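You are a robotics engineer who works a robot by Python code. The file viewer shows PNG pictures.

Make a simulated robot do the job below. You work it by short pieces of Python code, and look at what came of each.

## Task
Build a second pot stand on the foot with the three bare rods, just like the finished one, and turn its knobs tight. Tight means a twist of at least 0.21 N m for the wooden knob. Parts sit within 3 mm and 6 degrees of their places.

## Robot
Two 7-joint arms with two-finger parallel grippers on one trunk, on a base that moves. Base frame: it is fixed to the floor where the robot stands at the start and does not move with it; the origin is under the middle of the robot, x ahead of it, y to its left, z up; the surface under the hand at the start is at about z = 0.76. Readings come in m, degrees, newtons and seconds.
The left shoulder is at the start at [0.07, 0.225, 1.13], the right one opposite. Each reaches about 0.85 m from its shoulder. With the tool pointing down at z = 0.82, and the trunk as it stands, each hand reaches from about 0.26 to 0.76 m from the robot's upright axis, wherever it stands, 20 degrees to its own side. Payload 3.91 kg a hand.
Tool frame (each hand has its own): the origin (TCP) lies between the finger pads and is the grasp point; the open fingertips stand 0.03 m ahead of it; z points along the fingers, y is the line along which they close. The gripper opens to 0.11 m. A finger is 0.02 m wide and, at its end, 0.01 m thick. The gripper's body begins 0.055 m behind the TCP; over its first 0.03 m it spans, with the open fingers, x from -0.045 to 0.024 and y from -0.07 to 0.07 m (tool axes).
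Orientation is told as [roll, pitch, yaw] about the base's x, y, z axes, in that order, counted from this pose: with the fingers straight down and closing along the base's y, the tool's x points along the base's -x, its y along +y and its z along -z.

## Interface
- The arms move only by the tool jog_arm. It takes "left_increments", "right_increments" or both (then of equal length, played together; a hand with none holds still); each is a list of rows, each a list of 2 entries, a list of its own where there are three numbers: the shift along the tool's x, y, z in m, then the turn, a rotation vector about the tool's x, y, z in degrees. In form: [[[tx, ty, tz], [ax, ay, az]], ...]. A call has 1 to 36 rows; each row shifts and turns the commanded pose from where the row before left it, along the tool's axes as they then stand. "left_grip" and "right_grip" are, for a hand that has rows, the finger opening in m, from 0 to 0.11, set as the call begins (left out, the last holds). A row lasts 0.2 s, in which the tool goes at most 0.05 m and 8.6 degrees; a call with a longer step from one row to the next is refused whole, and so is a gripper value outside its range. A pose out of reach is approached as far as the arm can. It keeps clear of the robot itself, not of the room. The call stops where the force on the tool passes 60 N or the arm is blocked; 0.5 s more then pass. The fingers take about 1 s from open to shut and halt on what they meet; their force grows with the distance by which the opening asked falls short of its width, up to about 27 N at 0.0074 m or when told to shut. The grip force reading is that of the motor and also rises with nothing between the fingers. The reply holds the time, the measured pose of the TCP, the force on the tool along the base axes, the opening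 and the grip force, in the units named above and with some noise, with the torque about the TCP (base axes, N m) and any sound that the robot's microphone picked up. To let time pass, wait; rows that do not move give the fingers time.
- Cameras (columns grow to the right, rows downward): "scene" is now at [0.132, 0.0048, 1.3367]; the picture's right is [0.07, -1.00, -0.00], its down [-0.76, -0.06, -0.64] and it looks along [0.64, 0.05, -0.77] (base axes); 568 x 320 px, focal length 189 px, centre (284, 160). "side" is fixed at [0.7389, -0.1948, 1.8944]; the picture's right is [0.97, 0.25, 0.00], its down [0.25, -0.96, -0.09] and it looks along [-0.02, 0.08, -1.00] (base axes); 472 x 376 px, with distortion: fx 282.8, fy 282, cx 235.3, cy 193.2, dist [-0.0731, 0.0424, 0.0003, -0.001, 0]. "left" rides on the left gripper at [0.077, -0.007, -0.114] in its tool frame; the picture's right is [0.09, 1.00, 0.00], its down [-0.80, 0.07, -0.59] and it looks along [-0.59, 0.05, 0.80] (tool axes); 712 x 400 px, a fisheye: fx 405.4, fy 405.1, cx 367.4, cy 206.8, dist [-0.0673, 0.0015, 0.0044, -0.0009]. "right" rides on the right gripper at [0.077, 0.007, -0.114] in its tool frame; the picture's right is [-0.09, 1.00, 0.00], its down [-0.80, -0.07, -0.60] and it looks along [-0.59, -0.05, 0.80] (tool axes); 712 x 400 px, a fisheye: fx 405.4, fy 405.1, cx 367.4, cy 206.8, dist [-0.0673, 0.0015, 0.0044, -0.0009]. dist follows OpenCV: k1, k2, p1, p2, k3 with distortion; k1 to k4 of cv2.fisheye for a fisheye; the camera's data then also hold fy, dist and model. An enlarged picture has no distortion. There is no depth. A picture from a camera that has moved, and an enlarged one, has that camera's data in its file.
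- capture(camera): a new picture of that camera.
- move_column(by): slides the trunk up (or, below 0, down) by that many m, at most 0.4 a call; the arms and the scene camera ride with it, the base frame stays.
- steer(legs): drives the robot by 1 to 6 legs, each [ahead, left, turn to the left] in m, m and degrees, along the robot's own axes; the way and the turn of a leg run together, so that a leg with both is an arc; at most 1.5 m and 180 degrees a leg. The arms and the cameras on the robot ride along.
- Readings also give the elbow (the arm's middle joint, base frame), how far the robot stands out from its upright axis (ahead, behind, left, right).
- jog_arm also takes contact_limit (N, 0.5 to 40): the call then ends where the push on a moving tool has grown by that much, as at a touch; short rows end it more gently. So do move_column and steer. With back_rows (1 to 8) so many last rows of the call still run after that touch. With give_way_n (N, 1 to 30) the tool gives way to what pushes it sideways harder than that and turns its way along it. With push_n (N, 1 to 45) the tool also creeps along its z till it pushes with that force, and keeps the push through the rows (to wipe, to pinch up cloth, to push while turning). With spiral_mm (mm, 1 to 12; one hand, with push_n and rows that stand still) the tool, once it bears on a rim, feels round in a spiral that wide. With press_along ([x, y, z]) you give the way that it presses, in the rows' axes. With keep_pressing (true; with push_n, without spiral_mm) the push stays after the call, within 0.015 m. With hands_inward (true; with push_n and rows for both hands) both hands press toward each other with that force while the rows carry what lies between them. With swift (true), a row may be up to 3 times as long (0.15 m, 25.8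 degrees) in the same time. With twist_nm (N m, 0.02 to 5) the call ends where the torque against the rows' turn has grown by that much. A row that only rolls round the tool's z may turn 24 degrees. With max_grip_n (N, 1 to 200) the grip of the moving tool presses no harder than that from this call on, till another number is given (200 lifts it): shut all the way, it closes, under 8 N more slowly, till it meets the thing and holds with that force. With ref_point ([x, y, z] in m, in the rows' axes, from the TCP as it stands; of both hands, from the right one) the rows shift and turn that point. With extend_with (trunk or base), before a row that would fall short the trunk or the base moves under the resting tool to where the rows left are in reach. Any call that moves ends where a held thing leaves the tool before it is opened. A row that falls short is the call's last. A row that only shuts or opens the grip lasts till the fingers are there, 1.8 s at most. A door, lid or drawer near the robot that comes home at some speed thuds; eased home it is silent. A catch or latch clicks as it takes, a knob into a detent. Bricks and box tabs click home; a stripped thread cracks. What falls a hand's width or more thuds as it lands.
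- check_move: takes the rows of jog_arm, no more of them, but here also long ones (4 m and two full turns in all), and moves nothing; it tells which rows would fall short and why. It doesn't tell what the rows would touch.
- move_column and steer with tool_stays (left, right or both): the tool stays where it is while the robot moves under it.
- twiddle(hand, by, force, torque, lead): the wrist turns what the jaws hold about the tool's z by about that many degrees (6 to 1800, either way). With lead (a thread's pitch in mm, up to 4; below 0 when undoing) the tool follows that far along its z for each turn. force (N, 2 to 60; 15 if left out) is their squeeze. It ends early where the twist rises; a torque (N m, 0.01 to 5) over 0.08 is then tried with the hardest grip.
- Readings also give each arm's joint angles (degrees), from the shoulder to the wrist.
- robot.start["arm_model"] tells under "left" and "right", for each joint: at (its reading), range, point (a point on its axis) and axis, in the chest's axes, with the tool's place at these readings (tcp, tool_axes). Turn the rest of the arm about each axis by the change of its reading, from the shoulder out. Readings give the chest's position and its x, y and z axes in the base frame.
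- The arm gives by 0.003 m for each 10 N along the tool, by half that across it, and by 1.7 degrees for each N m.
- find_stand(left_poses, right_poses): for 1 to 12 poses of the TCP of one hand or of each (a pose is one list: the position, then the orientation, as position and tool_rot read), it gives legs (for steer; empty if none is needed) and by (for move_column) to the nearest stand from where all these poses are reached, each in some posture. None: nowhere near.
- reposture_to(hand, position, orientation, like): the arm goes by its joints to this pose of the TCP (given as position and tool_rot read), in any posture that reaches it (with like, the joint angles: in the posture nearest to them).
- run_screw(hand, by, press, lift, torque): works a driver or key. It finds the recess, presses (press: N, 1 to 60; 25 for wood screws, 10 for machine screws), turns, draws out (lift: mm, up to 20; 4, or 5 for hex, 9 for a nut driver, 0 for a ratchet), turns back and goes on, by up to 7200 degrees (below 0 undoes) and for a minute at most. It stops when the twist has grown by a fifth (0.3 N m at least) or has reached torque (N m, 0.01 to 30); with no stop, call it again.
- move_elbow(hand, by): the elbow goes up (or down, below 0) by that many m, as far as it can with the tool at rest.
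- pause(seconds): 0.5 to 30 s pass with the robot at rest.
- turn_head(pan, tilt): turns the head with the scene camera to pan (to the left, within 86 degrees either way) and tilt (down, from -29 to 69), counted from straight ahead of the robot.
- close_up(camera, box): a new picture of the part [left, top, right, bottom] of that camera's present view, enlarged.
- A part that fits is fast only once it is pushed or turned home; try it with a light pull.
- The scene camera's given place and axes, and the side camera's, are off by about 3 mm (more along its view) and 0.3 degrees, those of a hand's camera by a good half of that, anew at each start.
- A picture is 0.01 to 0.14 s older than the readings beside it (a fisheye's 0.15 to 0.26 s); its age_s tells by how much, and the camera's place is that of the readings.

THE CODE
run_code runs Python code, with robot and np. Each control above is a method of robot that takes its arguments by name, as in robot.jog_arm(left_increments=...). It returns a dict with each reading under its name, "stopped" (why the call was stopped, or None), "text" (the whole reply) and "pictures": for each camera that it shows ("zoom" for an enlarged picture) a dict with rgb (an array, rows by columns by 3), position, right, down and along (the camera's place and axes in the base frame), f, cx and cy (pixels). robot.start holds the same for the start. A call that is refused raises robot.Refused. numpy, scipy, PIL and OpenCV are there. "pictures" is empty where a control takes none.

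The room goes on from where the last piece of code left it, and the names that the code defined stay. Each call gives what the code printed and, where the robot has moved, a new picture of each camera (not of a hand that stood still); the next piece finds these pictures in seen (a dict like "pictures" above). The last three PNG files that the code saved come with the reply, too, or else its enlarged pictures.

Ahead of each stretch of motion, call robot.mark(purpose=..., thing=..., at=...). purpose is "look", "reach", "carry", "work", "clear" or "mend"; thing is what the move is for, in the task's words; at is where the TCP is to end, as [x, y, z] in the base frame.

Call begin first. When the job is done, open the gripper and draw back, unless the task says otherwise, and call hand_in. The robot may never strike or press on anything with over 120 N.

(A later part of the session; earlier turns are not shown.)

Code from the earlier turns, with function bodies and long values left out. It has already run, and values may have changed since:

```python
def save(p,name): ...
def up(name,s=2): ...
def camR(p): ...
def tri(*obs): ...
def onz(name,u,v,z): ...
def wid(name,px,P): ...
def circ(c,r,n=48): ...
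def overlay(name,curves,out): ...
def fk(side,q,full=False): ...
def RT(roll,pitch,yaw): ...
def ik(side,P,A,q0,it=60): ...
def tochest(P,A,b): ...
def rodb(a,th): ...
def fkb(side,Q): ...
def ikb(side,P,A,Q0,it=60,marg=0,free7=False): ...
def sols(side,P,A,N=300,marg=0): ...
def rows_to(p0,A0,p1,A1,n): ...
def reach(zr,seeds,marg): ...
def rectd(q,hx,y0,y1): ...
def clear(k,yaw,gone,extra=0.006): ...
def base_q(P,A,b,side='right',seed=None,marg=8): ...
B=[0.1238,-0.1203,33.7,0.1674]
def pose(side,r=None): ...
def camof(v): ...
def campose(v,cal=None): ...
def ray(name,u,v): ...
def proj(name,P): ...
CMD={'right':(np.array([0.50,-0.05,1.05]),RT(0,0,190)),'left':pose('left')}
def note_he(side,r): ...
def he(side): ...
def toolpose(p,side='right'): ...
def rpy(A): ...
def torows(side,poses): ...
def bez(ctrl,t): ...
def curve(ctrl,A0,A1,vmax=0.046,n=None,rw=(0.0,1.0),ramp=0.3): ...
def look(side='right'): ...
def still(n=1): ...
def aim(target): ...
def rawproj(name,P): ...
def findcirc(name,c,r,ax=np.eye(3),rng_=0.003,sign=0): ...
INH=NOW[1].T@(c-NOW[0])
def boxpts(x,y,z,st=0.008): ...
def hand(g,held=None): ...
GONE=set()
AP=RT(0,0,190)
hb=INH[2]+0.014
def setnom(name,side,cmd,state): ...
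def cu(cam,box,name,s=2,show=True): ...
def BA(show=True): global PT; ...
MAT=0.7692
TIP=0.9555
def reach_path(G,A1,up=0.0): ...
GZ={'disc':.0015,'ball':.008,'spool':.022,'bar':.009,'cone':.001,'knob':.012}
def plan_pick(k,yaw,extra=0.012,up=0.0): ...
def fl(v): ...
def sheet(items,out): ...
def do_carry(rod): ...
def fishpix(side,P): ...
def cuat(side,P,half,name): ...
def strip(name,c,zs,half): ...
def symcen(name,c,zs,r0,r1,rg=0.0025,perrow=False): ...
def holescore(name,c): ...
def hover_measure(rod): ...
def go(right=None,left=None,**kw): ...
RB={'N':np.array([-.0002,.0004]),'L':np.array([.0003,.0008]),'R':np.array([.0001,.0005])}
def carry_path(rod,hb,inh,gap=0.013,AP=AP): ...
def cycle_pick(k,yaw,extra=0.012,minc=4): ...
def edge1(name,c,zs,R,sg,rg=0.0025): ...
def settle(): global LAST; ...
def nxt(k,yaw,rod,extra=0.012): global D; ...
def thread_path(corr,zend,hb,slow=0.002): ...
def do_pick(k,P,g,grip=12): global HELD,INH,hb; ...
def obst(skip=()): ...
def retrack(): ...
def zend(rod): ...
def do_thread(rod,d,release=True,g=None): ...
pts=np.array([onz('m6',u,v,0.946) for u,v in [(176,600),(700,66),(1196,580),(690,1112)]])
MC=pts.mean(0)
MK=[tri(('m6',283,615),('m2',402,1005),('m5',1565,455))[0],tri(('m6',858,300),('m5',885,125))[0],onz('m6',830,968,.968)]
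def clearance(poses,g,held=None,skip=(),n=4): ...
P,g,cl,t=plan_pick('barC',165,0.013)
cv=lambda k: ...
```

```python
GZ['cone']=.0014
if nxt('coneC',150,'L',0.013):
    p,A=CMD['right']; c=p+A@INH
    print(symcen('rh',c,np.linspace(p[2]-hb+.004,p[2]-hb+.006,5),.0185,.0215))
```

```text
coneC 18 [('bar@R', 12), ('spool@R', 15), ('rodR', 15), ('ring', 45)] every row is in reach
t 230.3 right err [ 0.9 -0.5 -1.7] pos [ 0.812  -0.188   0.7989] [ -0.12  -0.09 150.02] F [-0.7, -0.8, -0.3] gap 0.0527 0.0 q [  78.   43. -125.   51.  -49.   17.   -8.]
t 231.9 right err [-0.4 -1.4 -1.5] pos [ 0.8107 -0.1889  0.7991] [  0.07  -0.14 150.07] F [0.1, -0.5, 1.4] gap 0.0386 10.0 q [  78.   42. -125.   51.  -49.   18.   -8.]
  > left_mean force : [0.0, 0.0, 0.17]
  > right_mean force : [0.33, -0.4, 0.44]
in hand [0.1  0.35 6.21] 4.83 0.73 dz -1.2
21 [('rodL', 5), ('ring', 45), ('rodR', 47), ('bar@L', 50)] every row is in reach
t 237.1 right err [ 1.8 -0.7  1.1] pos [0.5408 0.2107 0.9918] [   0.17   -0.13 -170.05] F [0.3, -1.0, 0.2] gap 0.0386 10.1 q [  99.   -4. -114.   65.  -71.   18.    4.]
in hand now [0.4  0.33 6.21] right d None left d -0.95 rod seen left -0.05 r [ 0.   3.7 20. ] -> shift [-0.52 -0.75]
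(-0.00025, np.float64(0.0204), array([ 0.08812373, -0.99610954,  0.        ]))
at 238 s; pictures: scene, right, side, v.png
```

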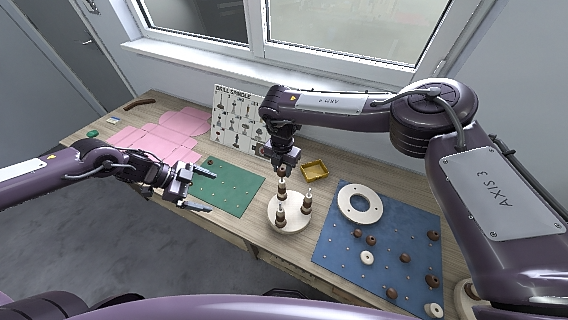

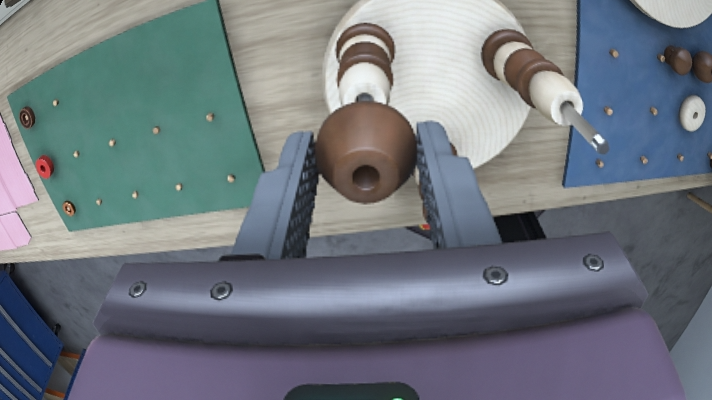

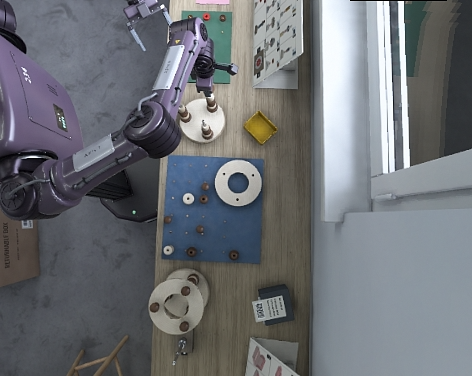

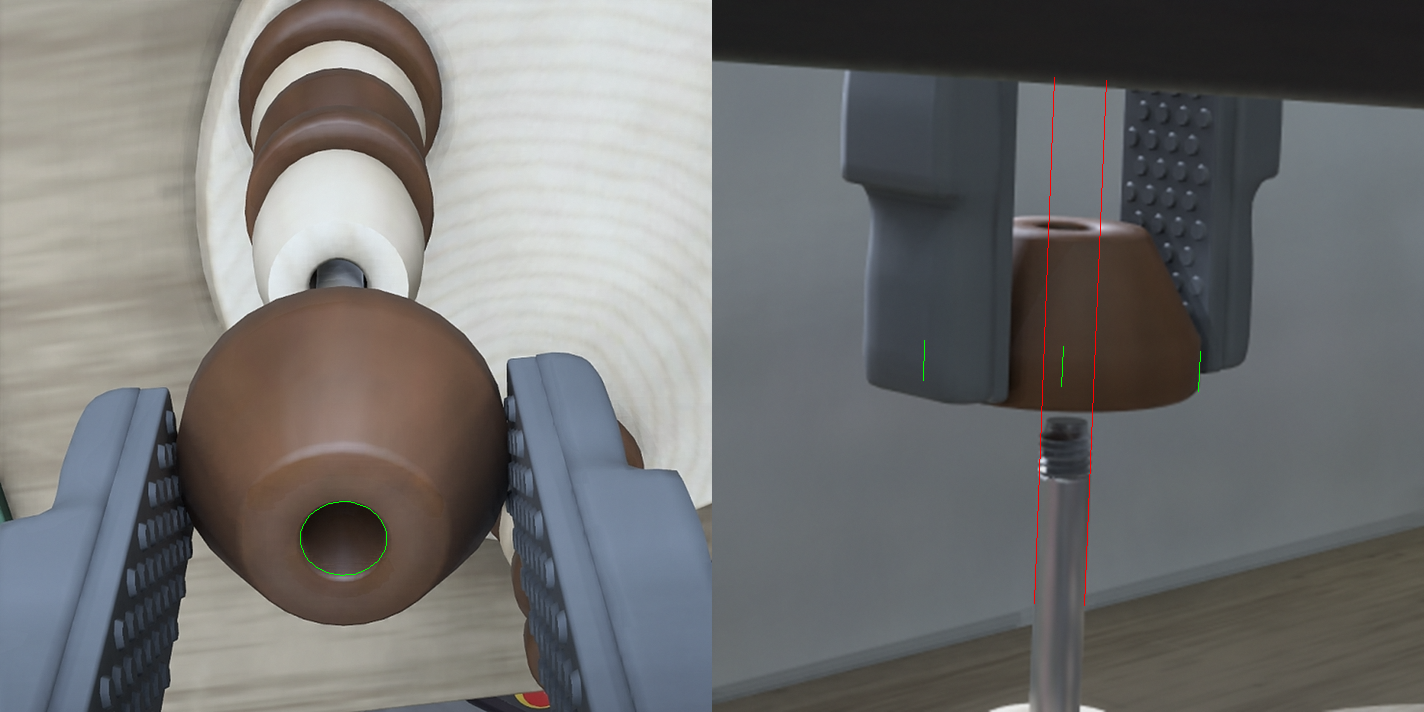

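```python
def cone_measure(rod):
    p,A=CMD['right']; T_=PT['tip'+rod]; c,_,_=findcirc('rh',p+A@INH,.0047,A,0.002); zb=p[2]-hb
    s1,r1,u1=symcen('rh',T_,np.linspace(.906,.912,12),.0035,.0040,.003); d1=(T_+s1*u1-c)@u1
    hb_,_,_=findcirc('rh',np.array([*T_[:2],.910]),.0105,np.eye(3),.003)
    s2,r2,u2=symcen('lh',T_,np.linspace(TIP-.028,TIP-.011,25),.0036,.0042); e,_=edge1('lh',T_,np.linspace(zb+.002,zb+.004,10),.02,-1,.003); d2=s2-(e+.02)
    W=[(u2[:2]/.0002,d2/.0002),(np.array([1,0])/.001,0),(np.array([0,1])/.001,0),(u1[:2]/.0002,d1/.0002)]
    d=np.linalg.lstsq(np.array([w[0] for w in W]),np.array([w[1] for w in W]),rcond=None)[0]
    print('d1',round(d1*1e3,2),r1,'d2',round(d2*1e3,2),'barrel top - bore',((hb_-c)[:2]*1e3).round(2),'->',(d*1e3).round(2))
    sheet([('rh',[(circ(c,.0047),'lime'),(circ(hb_,.0105),'cyan')]+[(np.array([[*(T_+(s1+k*r1)*u1)[:2],z] for z in (.906,.912)]),'red') for k in (1,-1)]),('lh',[(np.array([[*(T_+(s2+k*r2)*u2)[:2],z] for z in (TIP-.028,TIP+.04)]),'red') for k in (1,-1)]+[(np.array([[*(T_+e*u2)[:2],z] for z in (zb,zb+.007)]),'lime')])],'v.png')
    return d
D=cone_measure('L')
```

```text
d1 -0.44 0.0037500000000000003 d2 -0.95 barrel top - bore [-4.23 -4.18] -> [-1.74  0.18]
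at 238 s; pictures: v.png
```

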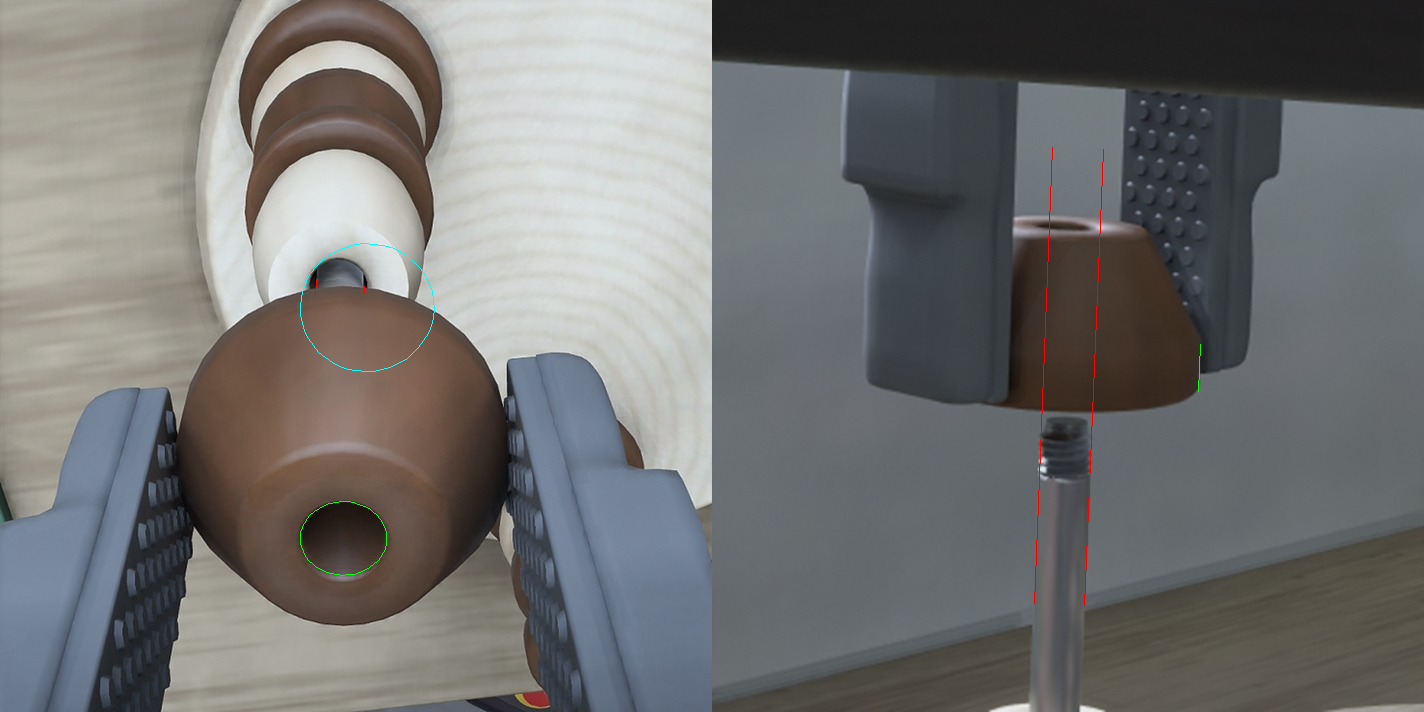

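```python
if do_thread('L',np.array([-.0018,.0001])):
    retrack()
    print([(y,clear('coneB',y,GONE)) for y in (160,175,190)])
    if cycle_pick('coneB',175,0.013) and do_carry('N'):
        settle(); hover_measure('N'); D=cone_measure('N')
```

```text
t 240.6 right err [ 1.  -0.6 -0.7] pos [0.5381 0.2111 0.9415] [   0.19   -0.04 -170.05] F [1.4, 0.3, -0.1] gap 0.0386 10.2 q [  95.   -6. -118.   62.  -66.   17.    4.]
t 241.1 right err [-1.  -0.6 -0.7] pos [0.5361 0.2111 0.9415] [   0.3    -0.07 -170.07] F [-0.2, 0.0, -0.1] gap 0.0535 0.1 q [  95.   -6. -118.   62.  -66.   17.    4.]
  > left_mean force : [0.28, -0.18, 0.11]
  > right_mean force : [0.41, 0.36, 0.32]
retrack [-0.05 -0.41 -0.37]
[(160, (np.float64(0.027408860482551246), 'peg16')), (175, (np.float64(0.03263510252309723), 'peg16')), (190, (np.float64(0.030393141749683984), 'peg16'))]
coneB 22 [('cone@L', 5), ('bar@L', 11), ('rodL', 17), ('spool@L', 39)] every row is in reach
t 246.5 right err [ 2.4 -1.1 -0.4] pos [ 0.774  -0.3424  0.8002] [ -0.06   0.05 174.8 ] F [0.4, 1.2, 0.4] gap 0.0535 0.0 q [  76.   66. -122.   65.  -45.   12.  -45.]
t 247.9 right err [ 2.2 -1.4  0.2] pos [ 0.7738 -0.3427  0.8008] [  0.09  -0.28 174.78] F [0.0, 0.0, -0.5] gap 0.0388 10.0 q [  76.   66. -122.   65.  -46.   12.  -45.]
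  > left_mean force : [0.09, 0.12, 0.1]
  > right_mean force : [0.15, 0.15, 0.15]
in hand [-0.66  0.36  6.89] 4.69 0.72 dz -0.5
24 [('rodN', 5), ('rodR', 50), ('bar@N', 50), ('cone@L', 78)] every row is in reach
t 253.7 right err [ 1.1  1.  -1.5] pos [0.4474 0.1454 0.9899] [   0.01    0.02 -170.15] F [0.0, -1.0, 0.0] gap 0.0388 9.2 q [ 103.    4. -112.   96.  -68.   10.   25.]
in hand now [-0.47  0.34  6.89] right d None left d -0.8 rod seen left 0.1 r [ 0.   3.9 20. ] -> shift [-0.6  -0.48]
d1 -0.25 0.0039000000000000003 d2 -0.8 barrel top - bore [-1.41 -1.34] -> [-1.05  0.12]
at 254 s; pictures: scene, right, side, t.png, v.png
```

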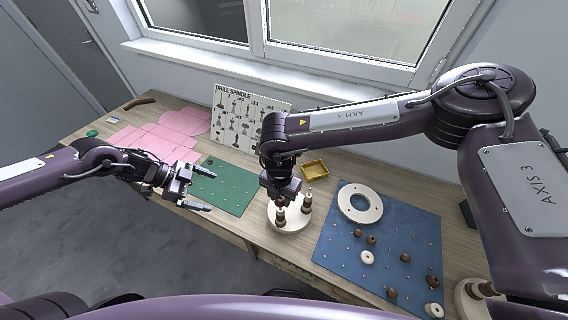

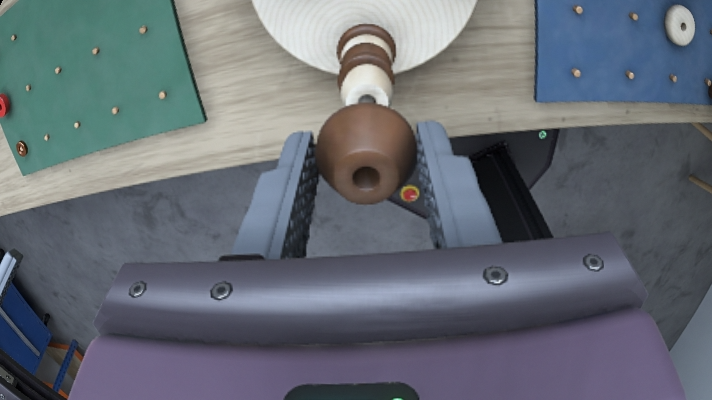

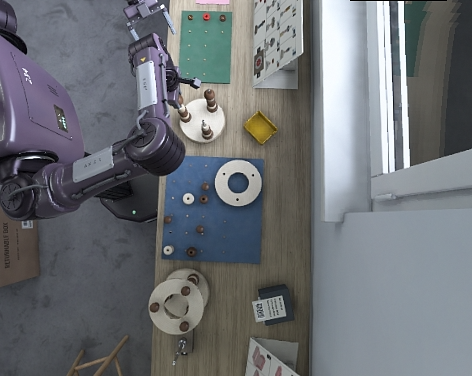

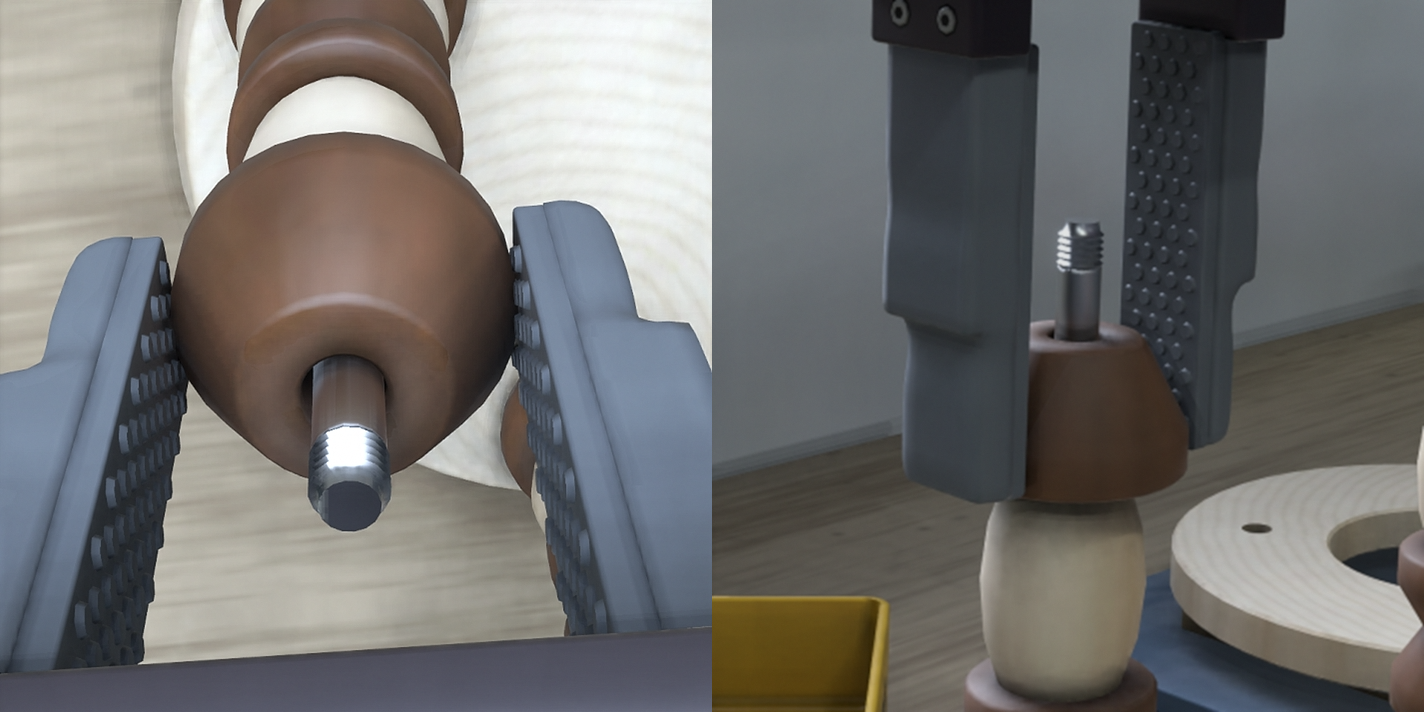

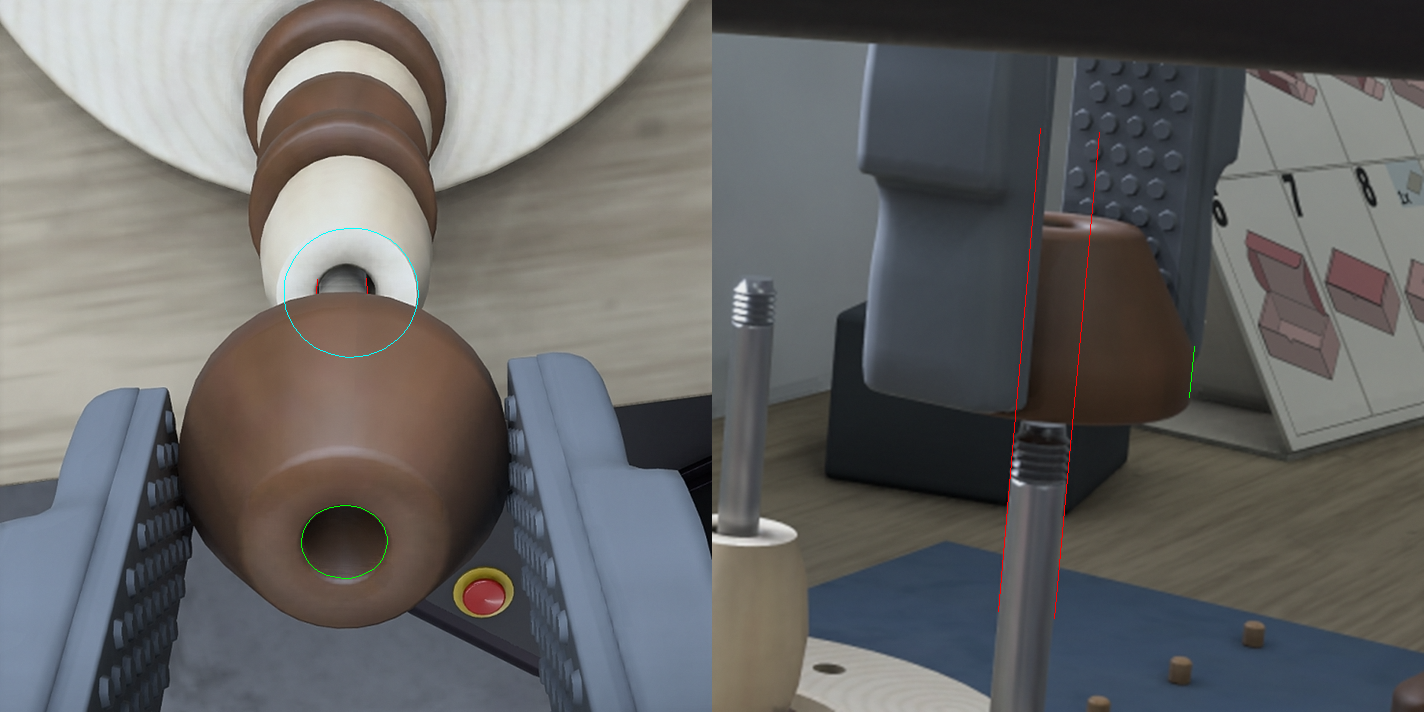

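```python
ok=do_thread('N',np.array([-.001,0.0])); retrack()
pg12=tri(('s1',451,957),('r5',1103,599),('r1',241,803),('p3',774,141))[0]; pg13=tri(('s1',603,963),('r5',1207,345),('r1',301,938))[0]; print(pg12,pg13,PT['coneA'])
_obst=obst
def obst(skip=()): return _obst(skip)+[('pg12',pg12[0],pg12[1],.0036,.777),('pg13',pg13[0],pg13[1],.0036,.777)]
def coneA_path(yaw,off):
    p0,A0=CMD['right']; G=np.array([*PT['coneA'][:2],MAT+.03+GZ['cone']]); o=np.array([*off,0]); d=G+o-p0; d[2]=0; top=TIP+.05
    ctrl=[p0,[*p0[:2],top+.03],[*p0[:2],top+.06],p0*[1,1,0]+0.6*d+[0,0,top+.02],G+1.5*o+[0,0,.10],G+o+[0,0,.035],G+[0,0,.035],G]
    return curve(ctrl,A0,RT(0,0,yaw),rw=(0.15,0.7),ramp=0.36)
for yaw in (145,152,160,170,190,210,225,232):
    for off in ((0,.03),(-.015,.03)):
        P=coneA_path(yaw,off); print(yaw,off,[c for c in clearance(P,.052,None,('coneA',),9) if '@' not in c[0] and 'rod' not in c[0]][:5])
```

```text
t 257.4 right err [-0.4  0.3  0.7] pos [0.4448 0.145  0.9436] [   0.05    0.04 -170.17] F [0.0, 0.6, 0.4] gap 0.0389 10.4 q [  98.    2. -115.   93.  -65.    6.   24.]
t 258.2 right err [-0.3  0.3  1. ] pos [0.4449 0.145  0.9439] [   0.13    0.01 -170.17] F [0.0, -0.5, 0.0] gap 0.053 0.0 q [  98.    2. -115.   93.  -65.    6.   24.]
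  > left_mean force : [0.03, 0.15, 0.14]
  > right_mean force : [0.04, 0.19, 0.12]
retrack [ 0.54  0.12 -0.15]
[ 0.5828 -0.371   0.776 ] [ 0.6442 -0.3577  0.7775] [ 0.60807468 -0.37151282  0.79392118]
145 (0, 0.03) [('modelring', 0), ('modelleg', 2), ('pg13', 8), ('modelknob', 9), ('pg12', 11)]
145 (-0.015, 0.03) [('modelring', 0), ('modelleg', 2), ('pg13', 8), ('modelknob', 9), ('pg12', 11)]
152 (0, 0.03) [('modelring', 6), ('modelleg', 12), ('pg13', 12), ('pg12', 14), ('modelknob', 19)]
152 (-0.015, 0.03) [('modelring', 6), ('modelleg', 12), ('pg13', 12), ('pg12', 14), ('modelknob', 19)]
160 (0, 0.03) [('modelring', 5), ('pg13', 16), ('pg12', 18), ('modelfoot', 20), ('modelleg', 21)]
160 (-0.015, 0.03) [('modelring', 6), ('pg13', 16), ('pg12', 17), ('modelfoot', 20), ('modelleg', 21)]
170 (0, 0.03) [('modelring', 6), ('modelleg', 15), ('modelfoot', 18), ('pg13', 20), ('pg12', 22)]
170 (-0.015, 0.03) [('modelring', 6), ('modelleg', 15), ('modelfoot', 18), ('pg13', 20), ('pg12', 21)]
190 (0, 0.03) [('modelring', 10), ('modelleg', 16), ('modelfoot', 19), ('pg12', 22), ('modelknob', 23)]
190 (-0.015, 0.03) [('modelring', 10), ('modelleg', 16), ('modelfoot', 19), ('pg12', 22), ('modelknob', 23)]
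210 (0, 0.03) [('modelring', 5), ('pg12', 14), ('modelleg', 17), ('modelfoot', 19), ('modelknob', 24)]
210 (-0.015, 0.03) [('modelring', 5), ('pg12', 14), ('modelleg', 17), ('modelfoot', 19), ('modelknob', 24)]
225 (0, 0.03) [('pg12', 7), ('modelring', 9), ('modelleg', 13), ('modelknob', 20), ('pg13', 22)]
225 (-0.015, 0.03) [('pg12', 7), ('modelring', 9), ('modelleg', 13), ('modelknob', 20), ('pg13', 23)]
232 (0, 0.03) [('pg12', 4), ('modelring', 12), ('modelleg', 14), ('pg13', 19), ('modelknob', 21)]
232 (-0.015, 0.03) [('pg12', 4), ('modelring', 12), ('modelleg', 14), ('pg13', 19), ('modelknob', 21)]
at 258 s; pictures: scene, right, side, t.png
```

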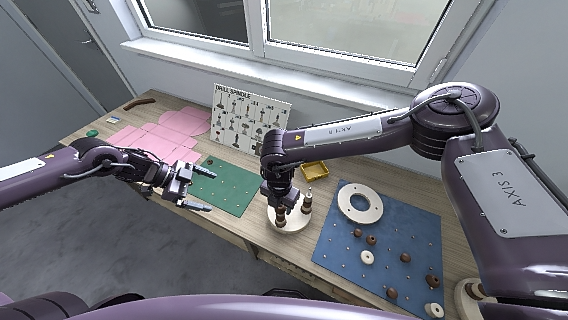

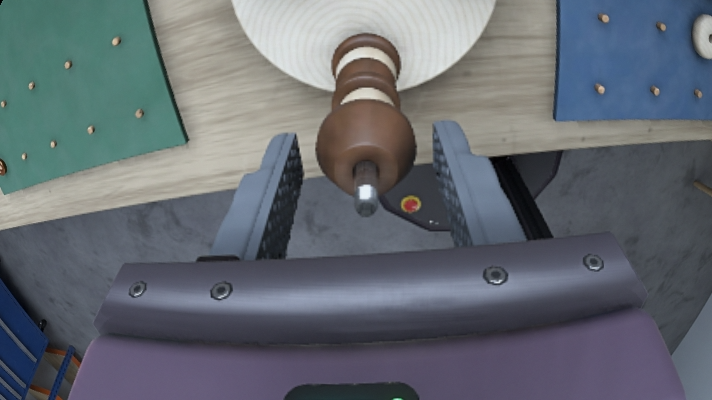

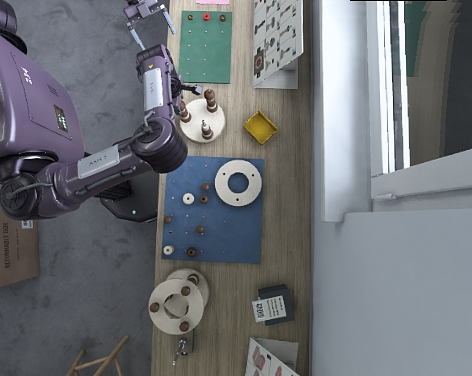

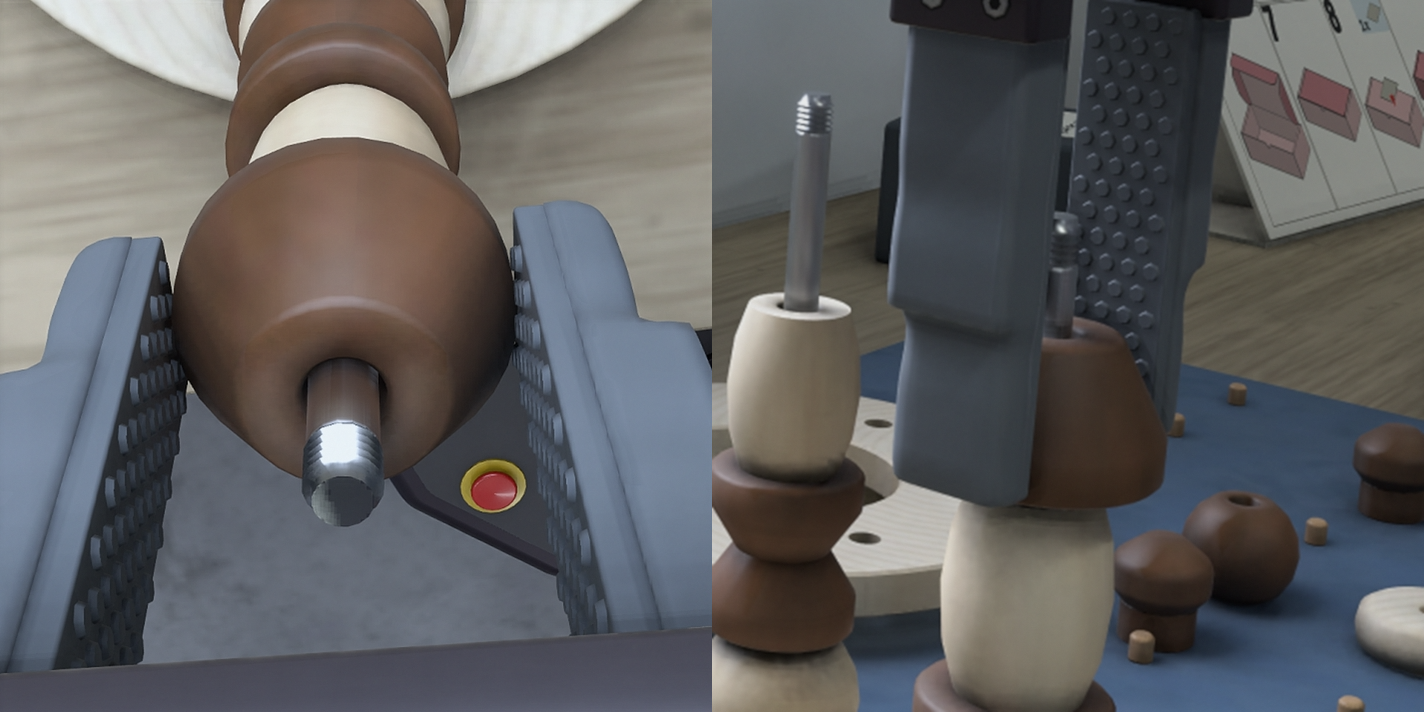

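```python
_obst2=obst
def obst(skip=()):
    O=_obst2(skip)
    if 'coneA' not in GONE and 'coneA' in skip: O+=[('self%d'%i,*PT['coneA'][:2],r_,MAT+h) for i,(r_,h) in enumerate(((.0203,.009),(.018,.014),(.015,.019),(.012,.025)))]
    return O
aw=np.array([-.12,.99,0])
def coneA_path(yaw):
    p0,A0=CMD['right']; G=np.array([*PT['coneA'][:2],MAT+.03+GZ['cone']]); d=G+.04*aw-p0; d[2]=0; top=TIP+.05
    ctrl=[p0,[*p0[:2],top+.02],[*p0[:2],top+.05],p0*[1,1,0]+0.6*d+[0,0,top],G+.06*aw+[0,0,.10],G+.03*aw+[0,0,.05],G+.012*aw+[0,0,.02],G]
    return curve(ctrl,A0,RT(0,0,yaw),rw=(0.15,0.7),ramp=0.42)
P=coneA_path(187); print(len(P),clearance(P,.07,None,('coneA',),12),robot.check_move(right_increments=torows('right',P))['text'])
print(np.round([p for p,_ in P[-7:]],3))
print(base_q(P[-1][0],P[-1][1],B,seed=[80,85,-126,95,-45,-2,-40],marg=5))
```

```text
21 [('self3', 6), ('self2', 7), ('self1', 8), ('self0', 9), ('modelfoot', 10), ('modelring', 12), ('knobB', 13), ('cone@N', 14), ('modelleg', 14), ('rodN', 17), ('bar@N', 20), ('modelknob', 21)] every row is in reach
[[ 0.586 -0.283  0.889]
 [ 0.595 -0.312  0.869]
 [ 0.601 -0.335  0.848]
 [ 0.605 -0.352  0.829]
 [ 0.607 -0.363  0.814]
 [ 0.608 -0.37   0.804]
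 [ 0.608 -0.372  0.801]]
(array([  78.,   90., -129.,  101.,  -40.,   -8.,  -56.]), np.float64(0.0), array([ 0.08, -0.52, -0.01]))
at 258 s; pictures: scene, side
```

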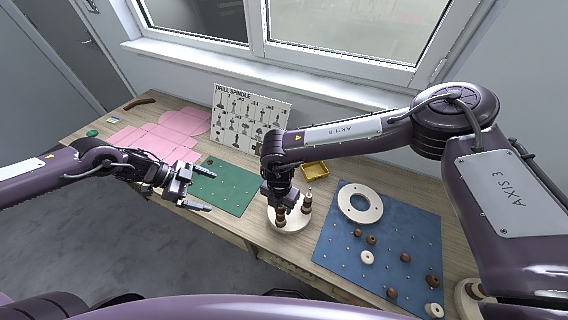

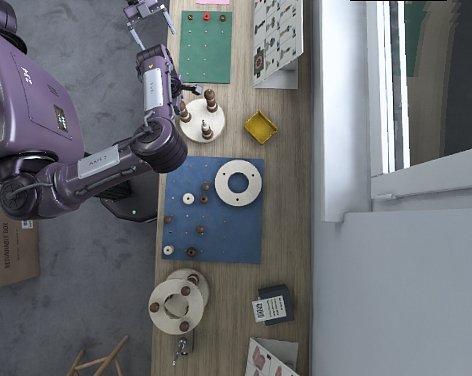

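```python
def cone_out(rod):
    p0,A0=CMD['right']; E=np.array([*(PT['tip'+rod][:2]+RB[rod]),TIP+.013+hb])-AP@[INH[0],INH[1],0]; d=E-p0; d[2]=0; h=E[2]-p0[2]
    P=curve([p0,p0+.02*aw+[0,0,.025],p0+.05*aw+[0,0,.06],p0+.1*aw+[0,0,h*.7],p0+0.5*d+[0,0,h+.04],E-0.15*d+[0,0,.035],E+[0,0,.025],E],A0,AP,rw=(0.2,0.92),ramp=0.36)
    return P+[(E-[0,0,dz],AP) for dz in (.0035,.006,.008)]
if do_pick('coneA',P,0.07):
    Pc=cone_out('R'); print(len(Pc),clearance(Pc,.04,(.02,hb-.024,hb),(),8),robot.check_move(right_increments=torows('right',Pc))['text'])
    p,A=CMD['right']; cu('side',[140,225,220,335],'sm',1,False); sheet([('rp',[(circ(p+A@INH,.0047),'lime')]),('sm',[])],'v.png')
```

```text
t 263.5 right err [-0.9 -0.6  1.5] pos [ 0.6072 -0.3721  0.8021] [  -0.06   -0.21 -172.82] F [-0.3, -0.1, 0.5] gap 0.0697 0.0 q [  84.   90. -134.  101.  -40.   -8.  -57.]
t 266.0 right err [-2.7 -0.3  1.2] pos [ 0.6054 -0.3718  0.8018] [   0.28   -0.21 -173.2 ] F [0.1, -0.5, -0.5] gap 0.0386 10.4 q [  83.   90. -134.  102.  -40.   -9.  -56.]
  > left_mean force : [-0.03, 0.07, -0.14]
  > right_mean force : [0.03, -0.02, 0.1]
in hand [2.99 0.48 8.35] 4.57 0.68 dz 0.9
20 [('pg12', 2), ('rodR', 5), ('modelring', 13), ('pg13', 14), ('modelleg', 15), ('knobB', 21), ('modelknob', 22), ('modelfoot', 25)] every row is in reach
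at 266 s; pictures: scene, right, side, v.png
```

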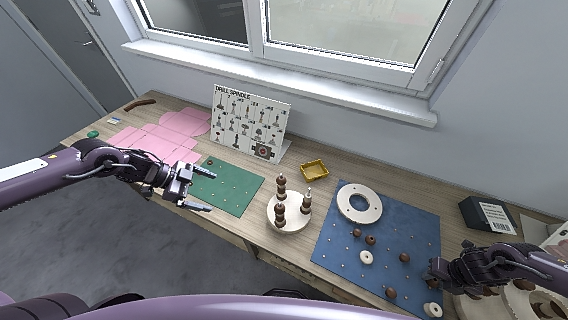

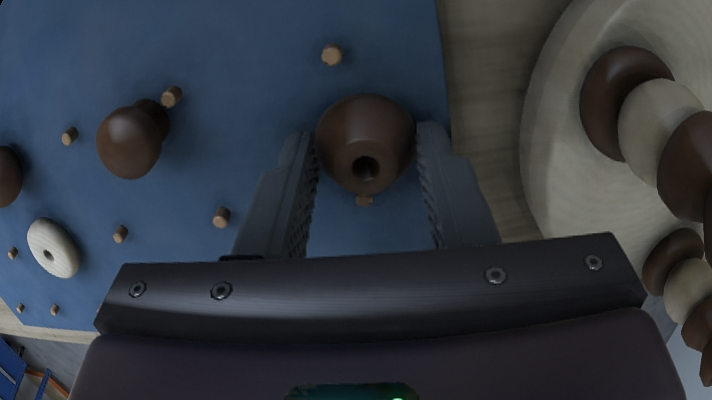

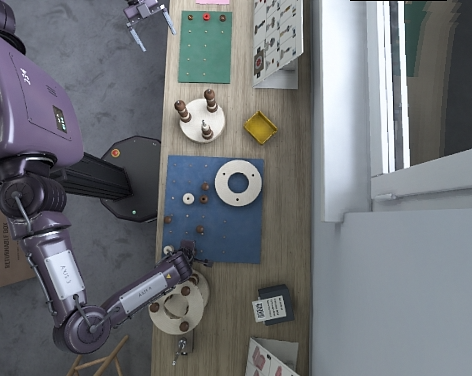

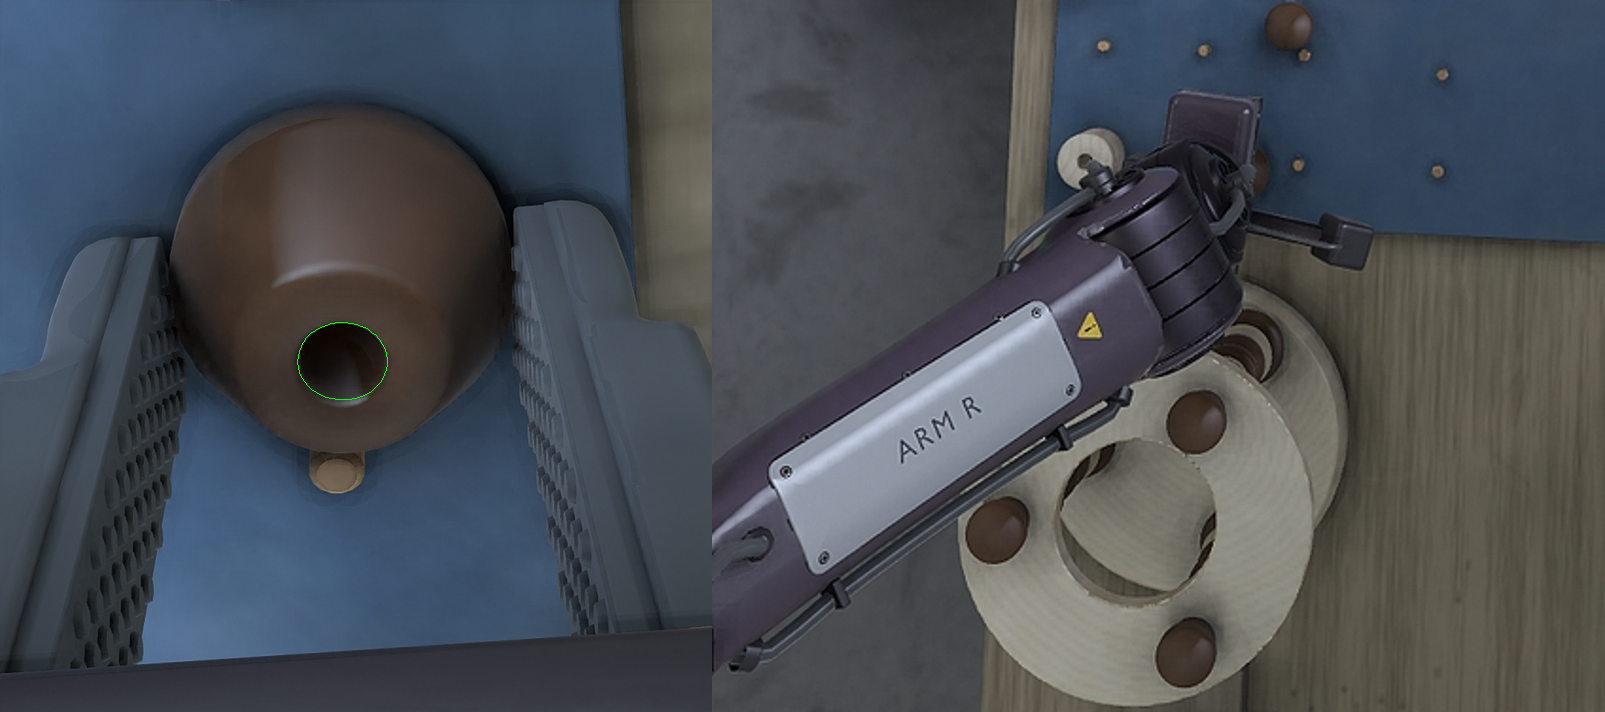

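```python
robot.mark(purpose='carry',thing='dark cone bead onto the far-right rod',at=fl([*Pc[-1][0][:2],zend('R')]))
if not go(Pc)['stopped']:
    settle(); hover_measure('R'); D=cone_measure('R')
    cu('right',[90,100,190,200],'rl',1,False); print(findcirc('rl',PT['tipL'],.003,np.eye(3),.003)[0]-PT['tipL'])
```

```text
t 271.1 right err [-0.7 -1.5 -0.1] pos [0.5468 0.0955 0.9927] [   0.03   -0.06 -170.14] F [0.2, -0.8, -0.8] gap 0.0386 10.0 q [ 103.   19. -114.   96.  -69.   10.   10.]
in hand now [3.   0.39 8.35] right d None left d 1.4 rod seen left -0.05 r [ 0.   3.8 20. ] -> shift [0.96 0.95]
d1 -1.3 0.0038 d2 1.4 barrel top - bore [-3.79 -1.46] -> [0.6  1.33]
[0.00036036 0.00149009 0.        ]
at 272 s; pictures: scene, right, side, v.png
```

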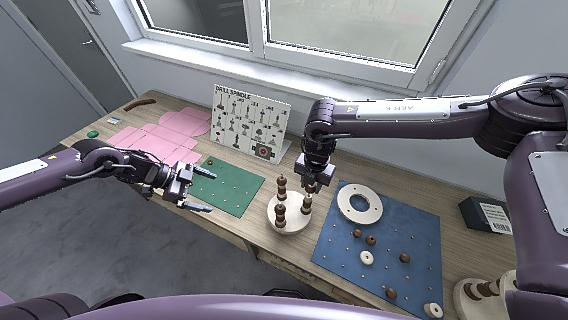

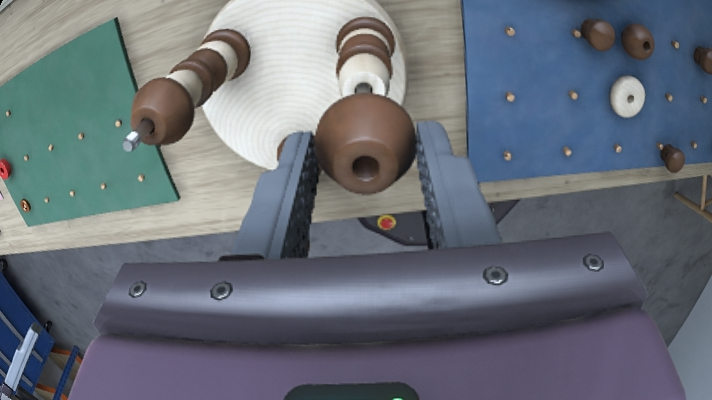

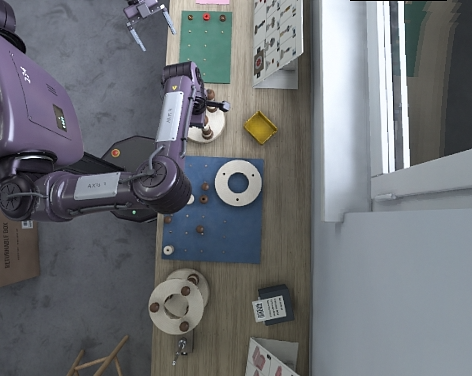

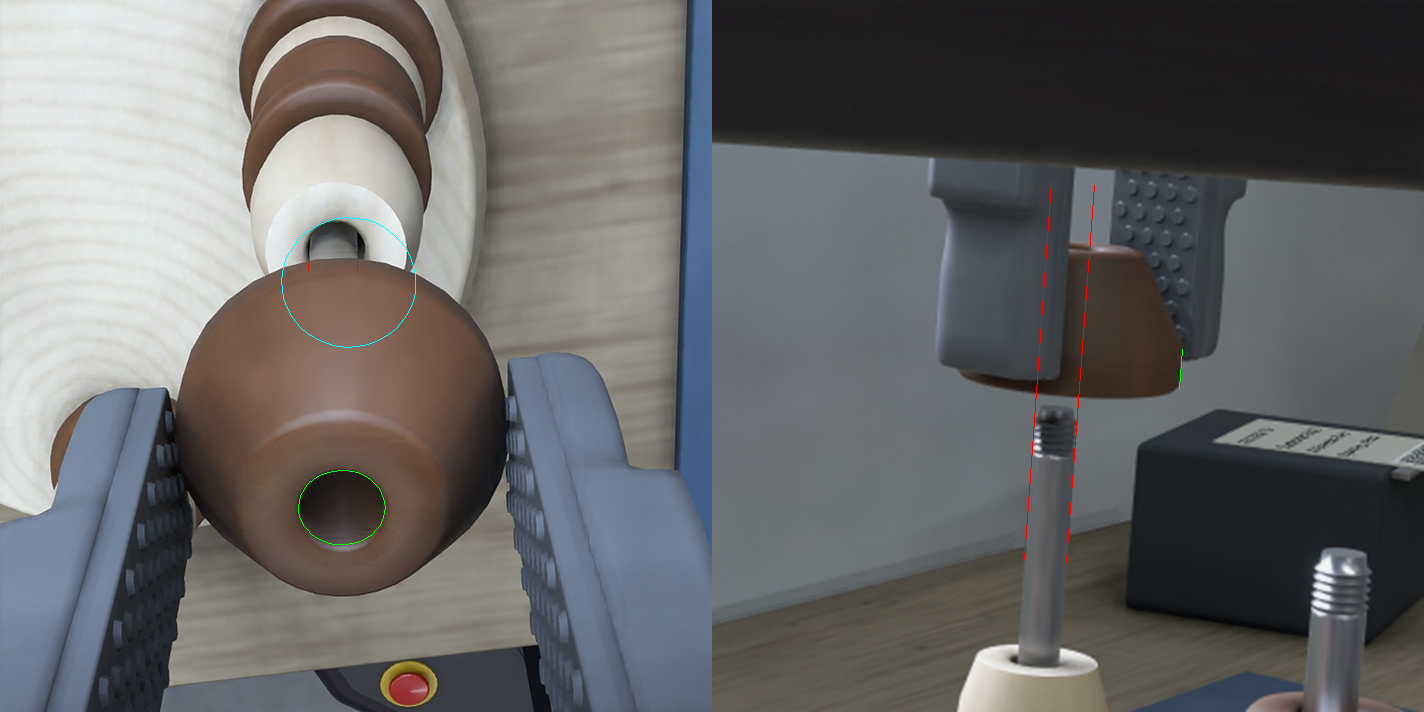

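```python
ok=do_thread('R',np.array([.0005,.0012])); retrack()
RH=np.array([PT['ringh1'],PT['ringh3'],PT['ringh2']]); RT_=np.array([PT['tipN'],PT['tipL'],PT['tipR']]); print(RH.round(4),RT_.round(4))
for X in (RH,RT_):
    c=X.mean(0); print(c.round(4),np.linalg.norm(X-c,axis=1).round(4),np.degrees(np.arctan2(*(X-c)[:,1::-1].T)).round(2))
cu('left',[280,10,460,230],'l10',2)
```

```text
t 274.6 right err [-1.  -0.7  0.6] pos [0.547  0.0977 0.9449] [  -0.08    0.1  -170.18] F [0.4, -0.3, -0.5] gap 0.0386 9.9 q [  99.   17. -118.   93.  -64.    7.    9.]
t 275.4 right err [-0.7 -0.7  0.9] pos [0.5472 0.0978 0.9453] [  -0.02    0.08 -170.19] F [0.4, -1.0, -1.2] gap 0.0528 0.0 q [  99.   17. -118.   92.  -64.    7.    9.]
  > left_mean force : [-0.03, 0.08, -0.01]
  > right_mean force : [0.04, -0.27, -0.22]
retrack [-0.75 -0.04  0.56]
[[ 0.654  -0.0424  0.7967]
 [ 0.7657 -0.0191  0.7971]
 [ 0.7301 -0.1274  0.7972]] [[0.4454 0.1435 0.9555]
 [0.5383 0.2102 0.9555]
 [0.5497 0.0965 0.9555]]
[ 0.7166 -0.063   0.797 ] [0.0659 0.0659 0.0658] [161.8   41.76 -78.18]
[0.5111 0.1501 0.9555] [0.0661 0.066  0.066 ] [-174.27   65.67  -54.25]
at 275 s; pictures: scene, right, side, t.png, l10.png
```

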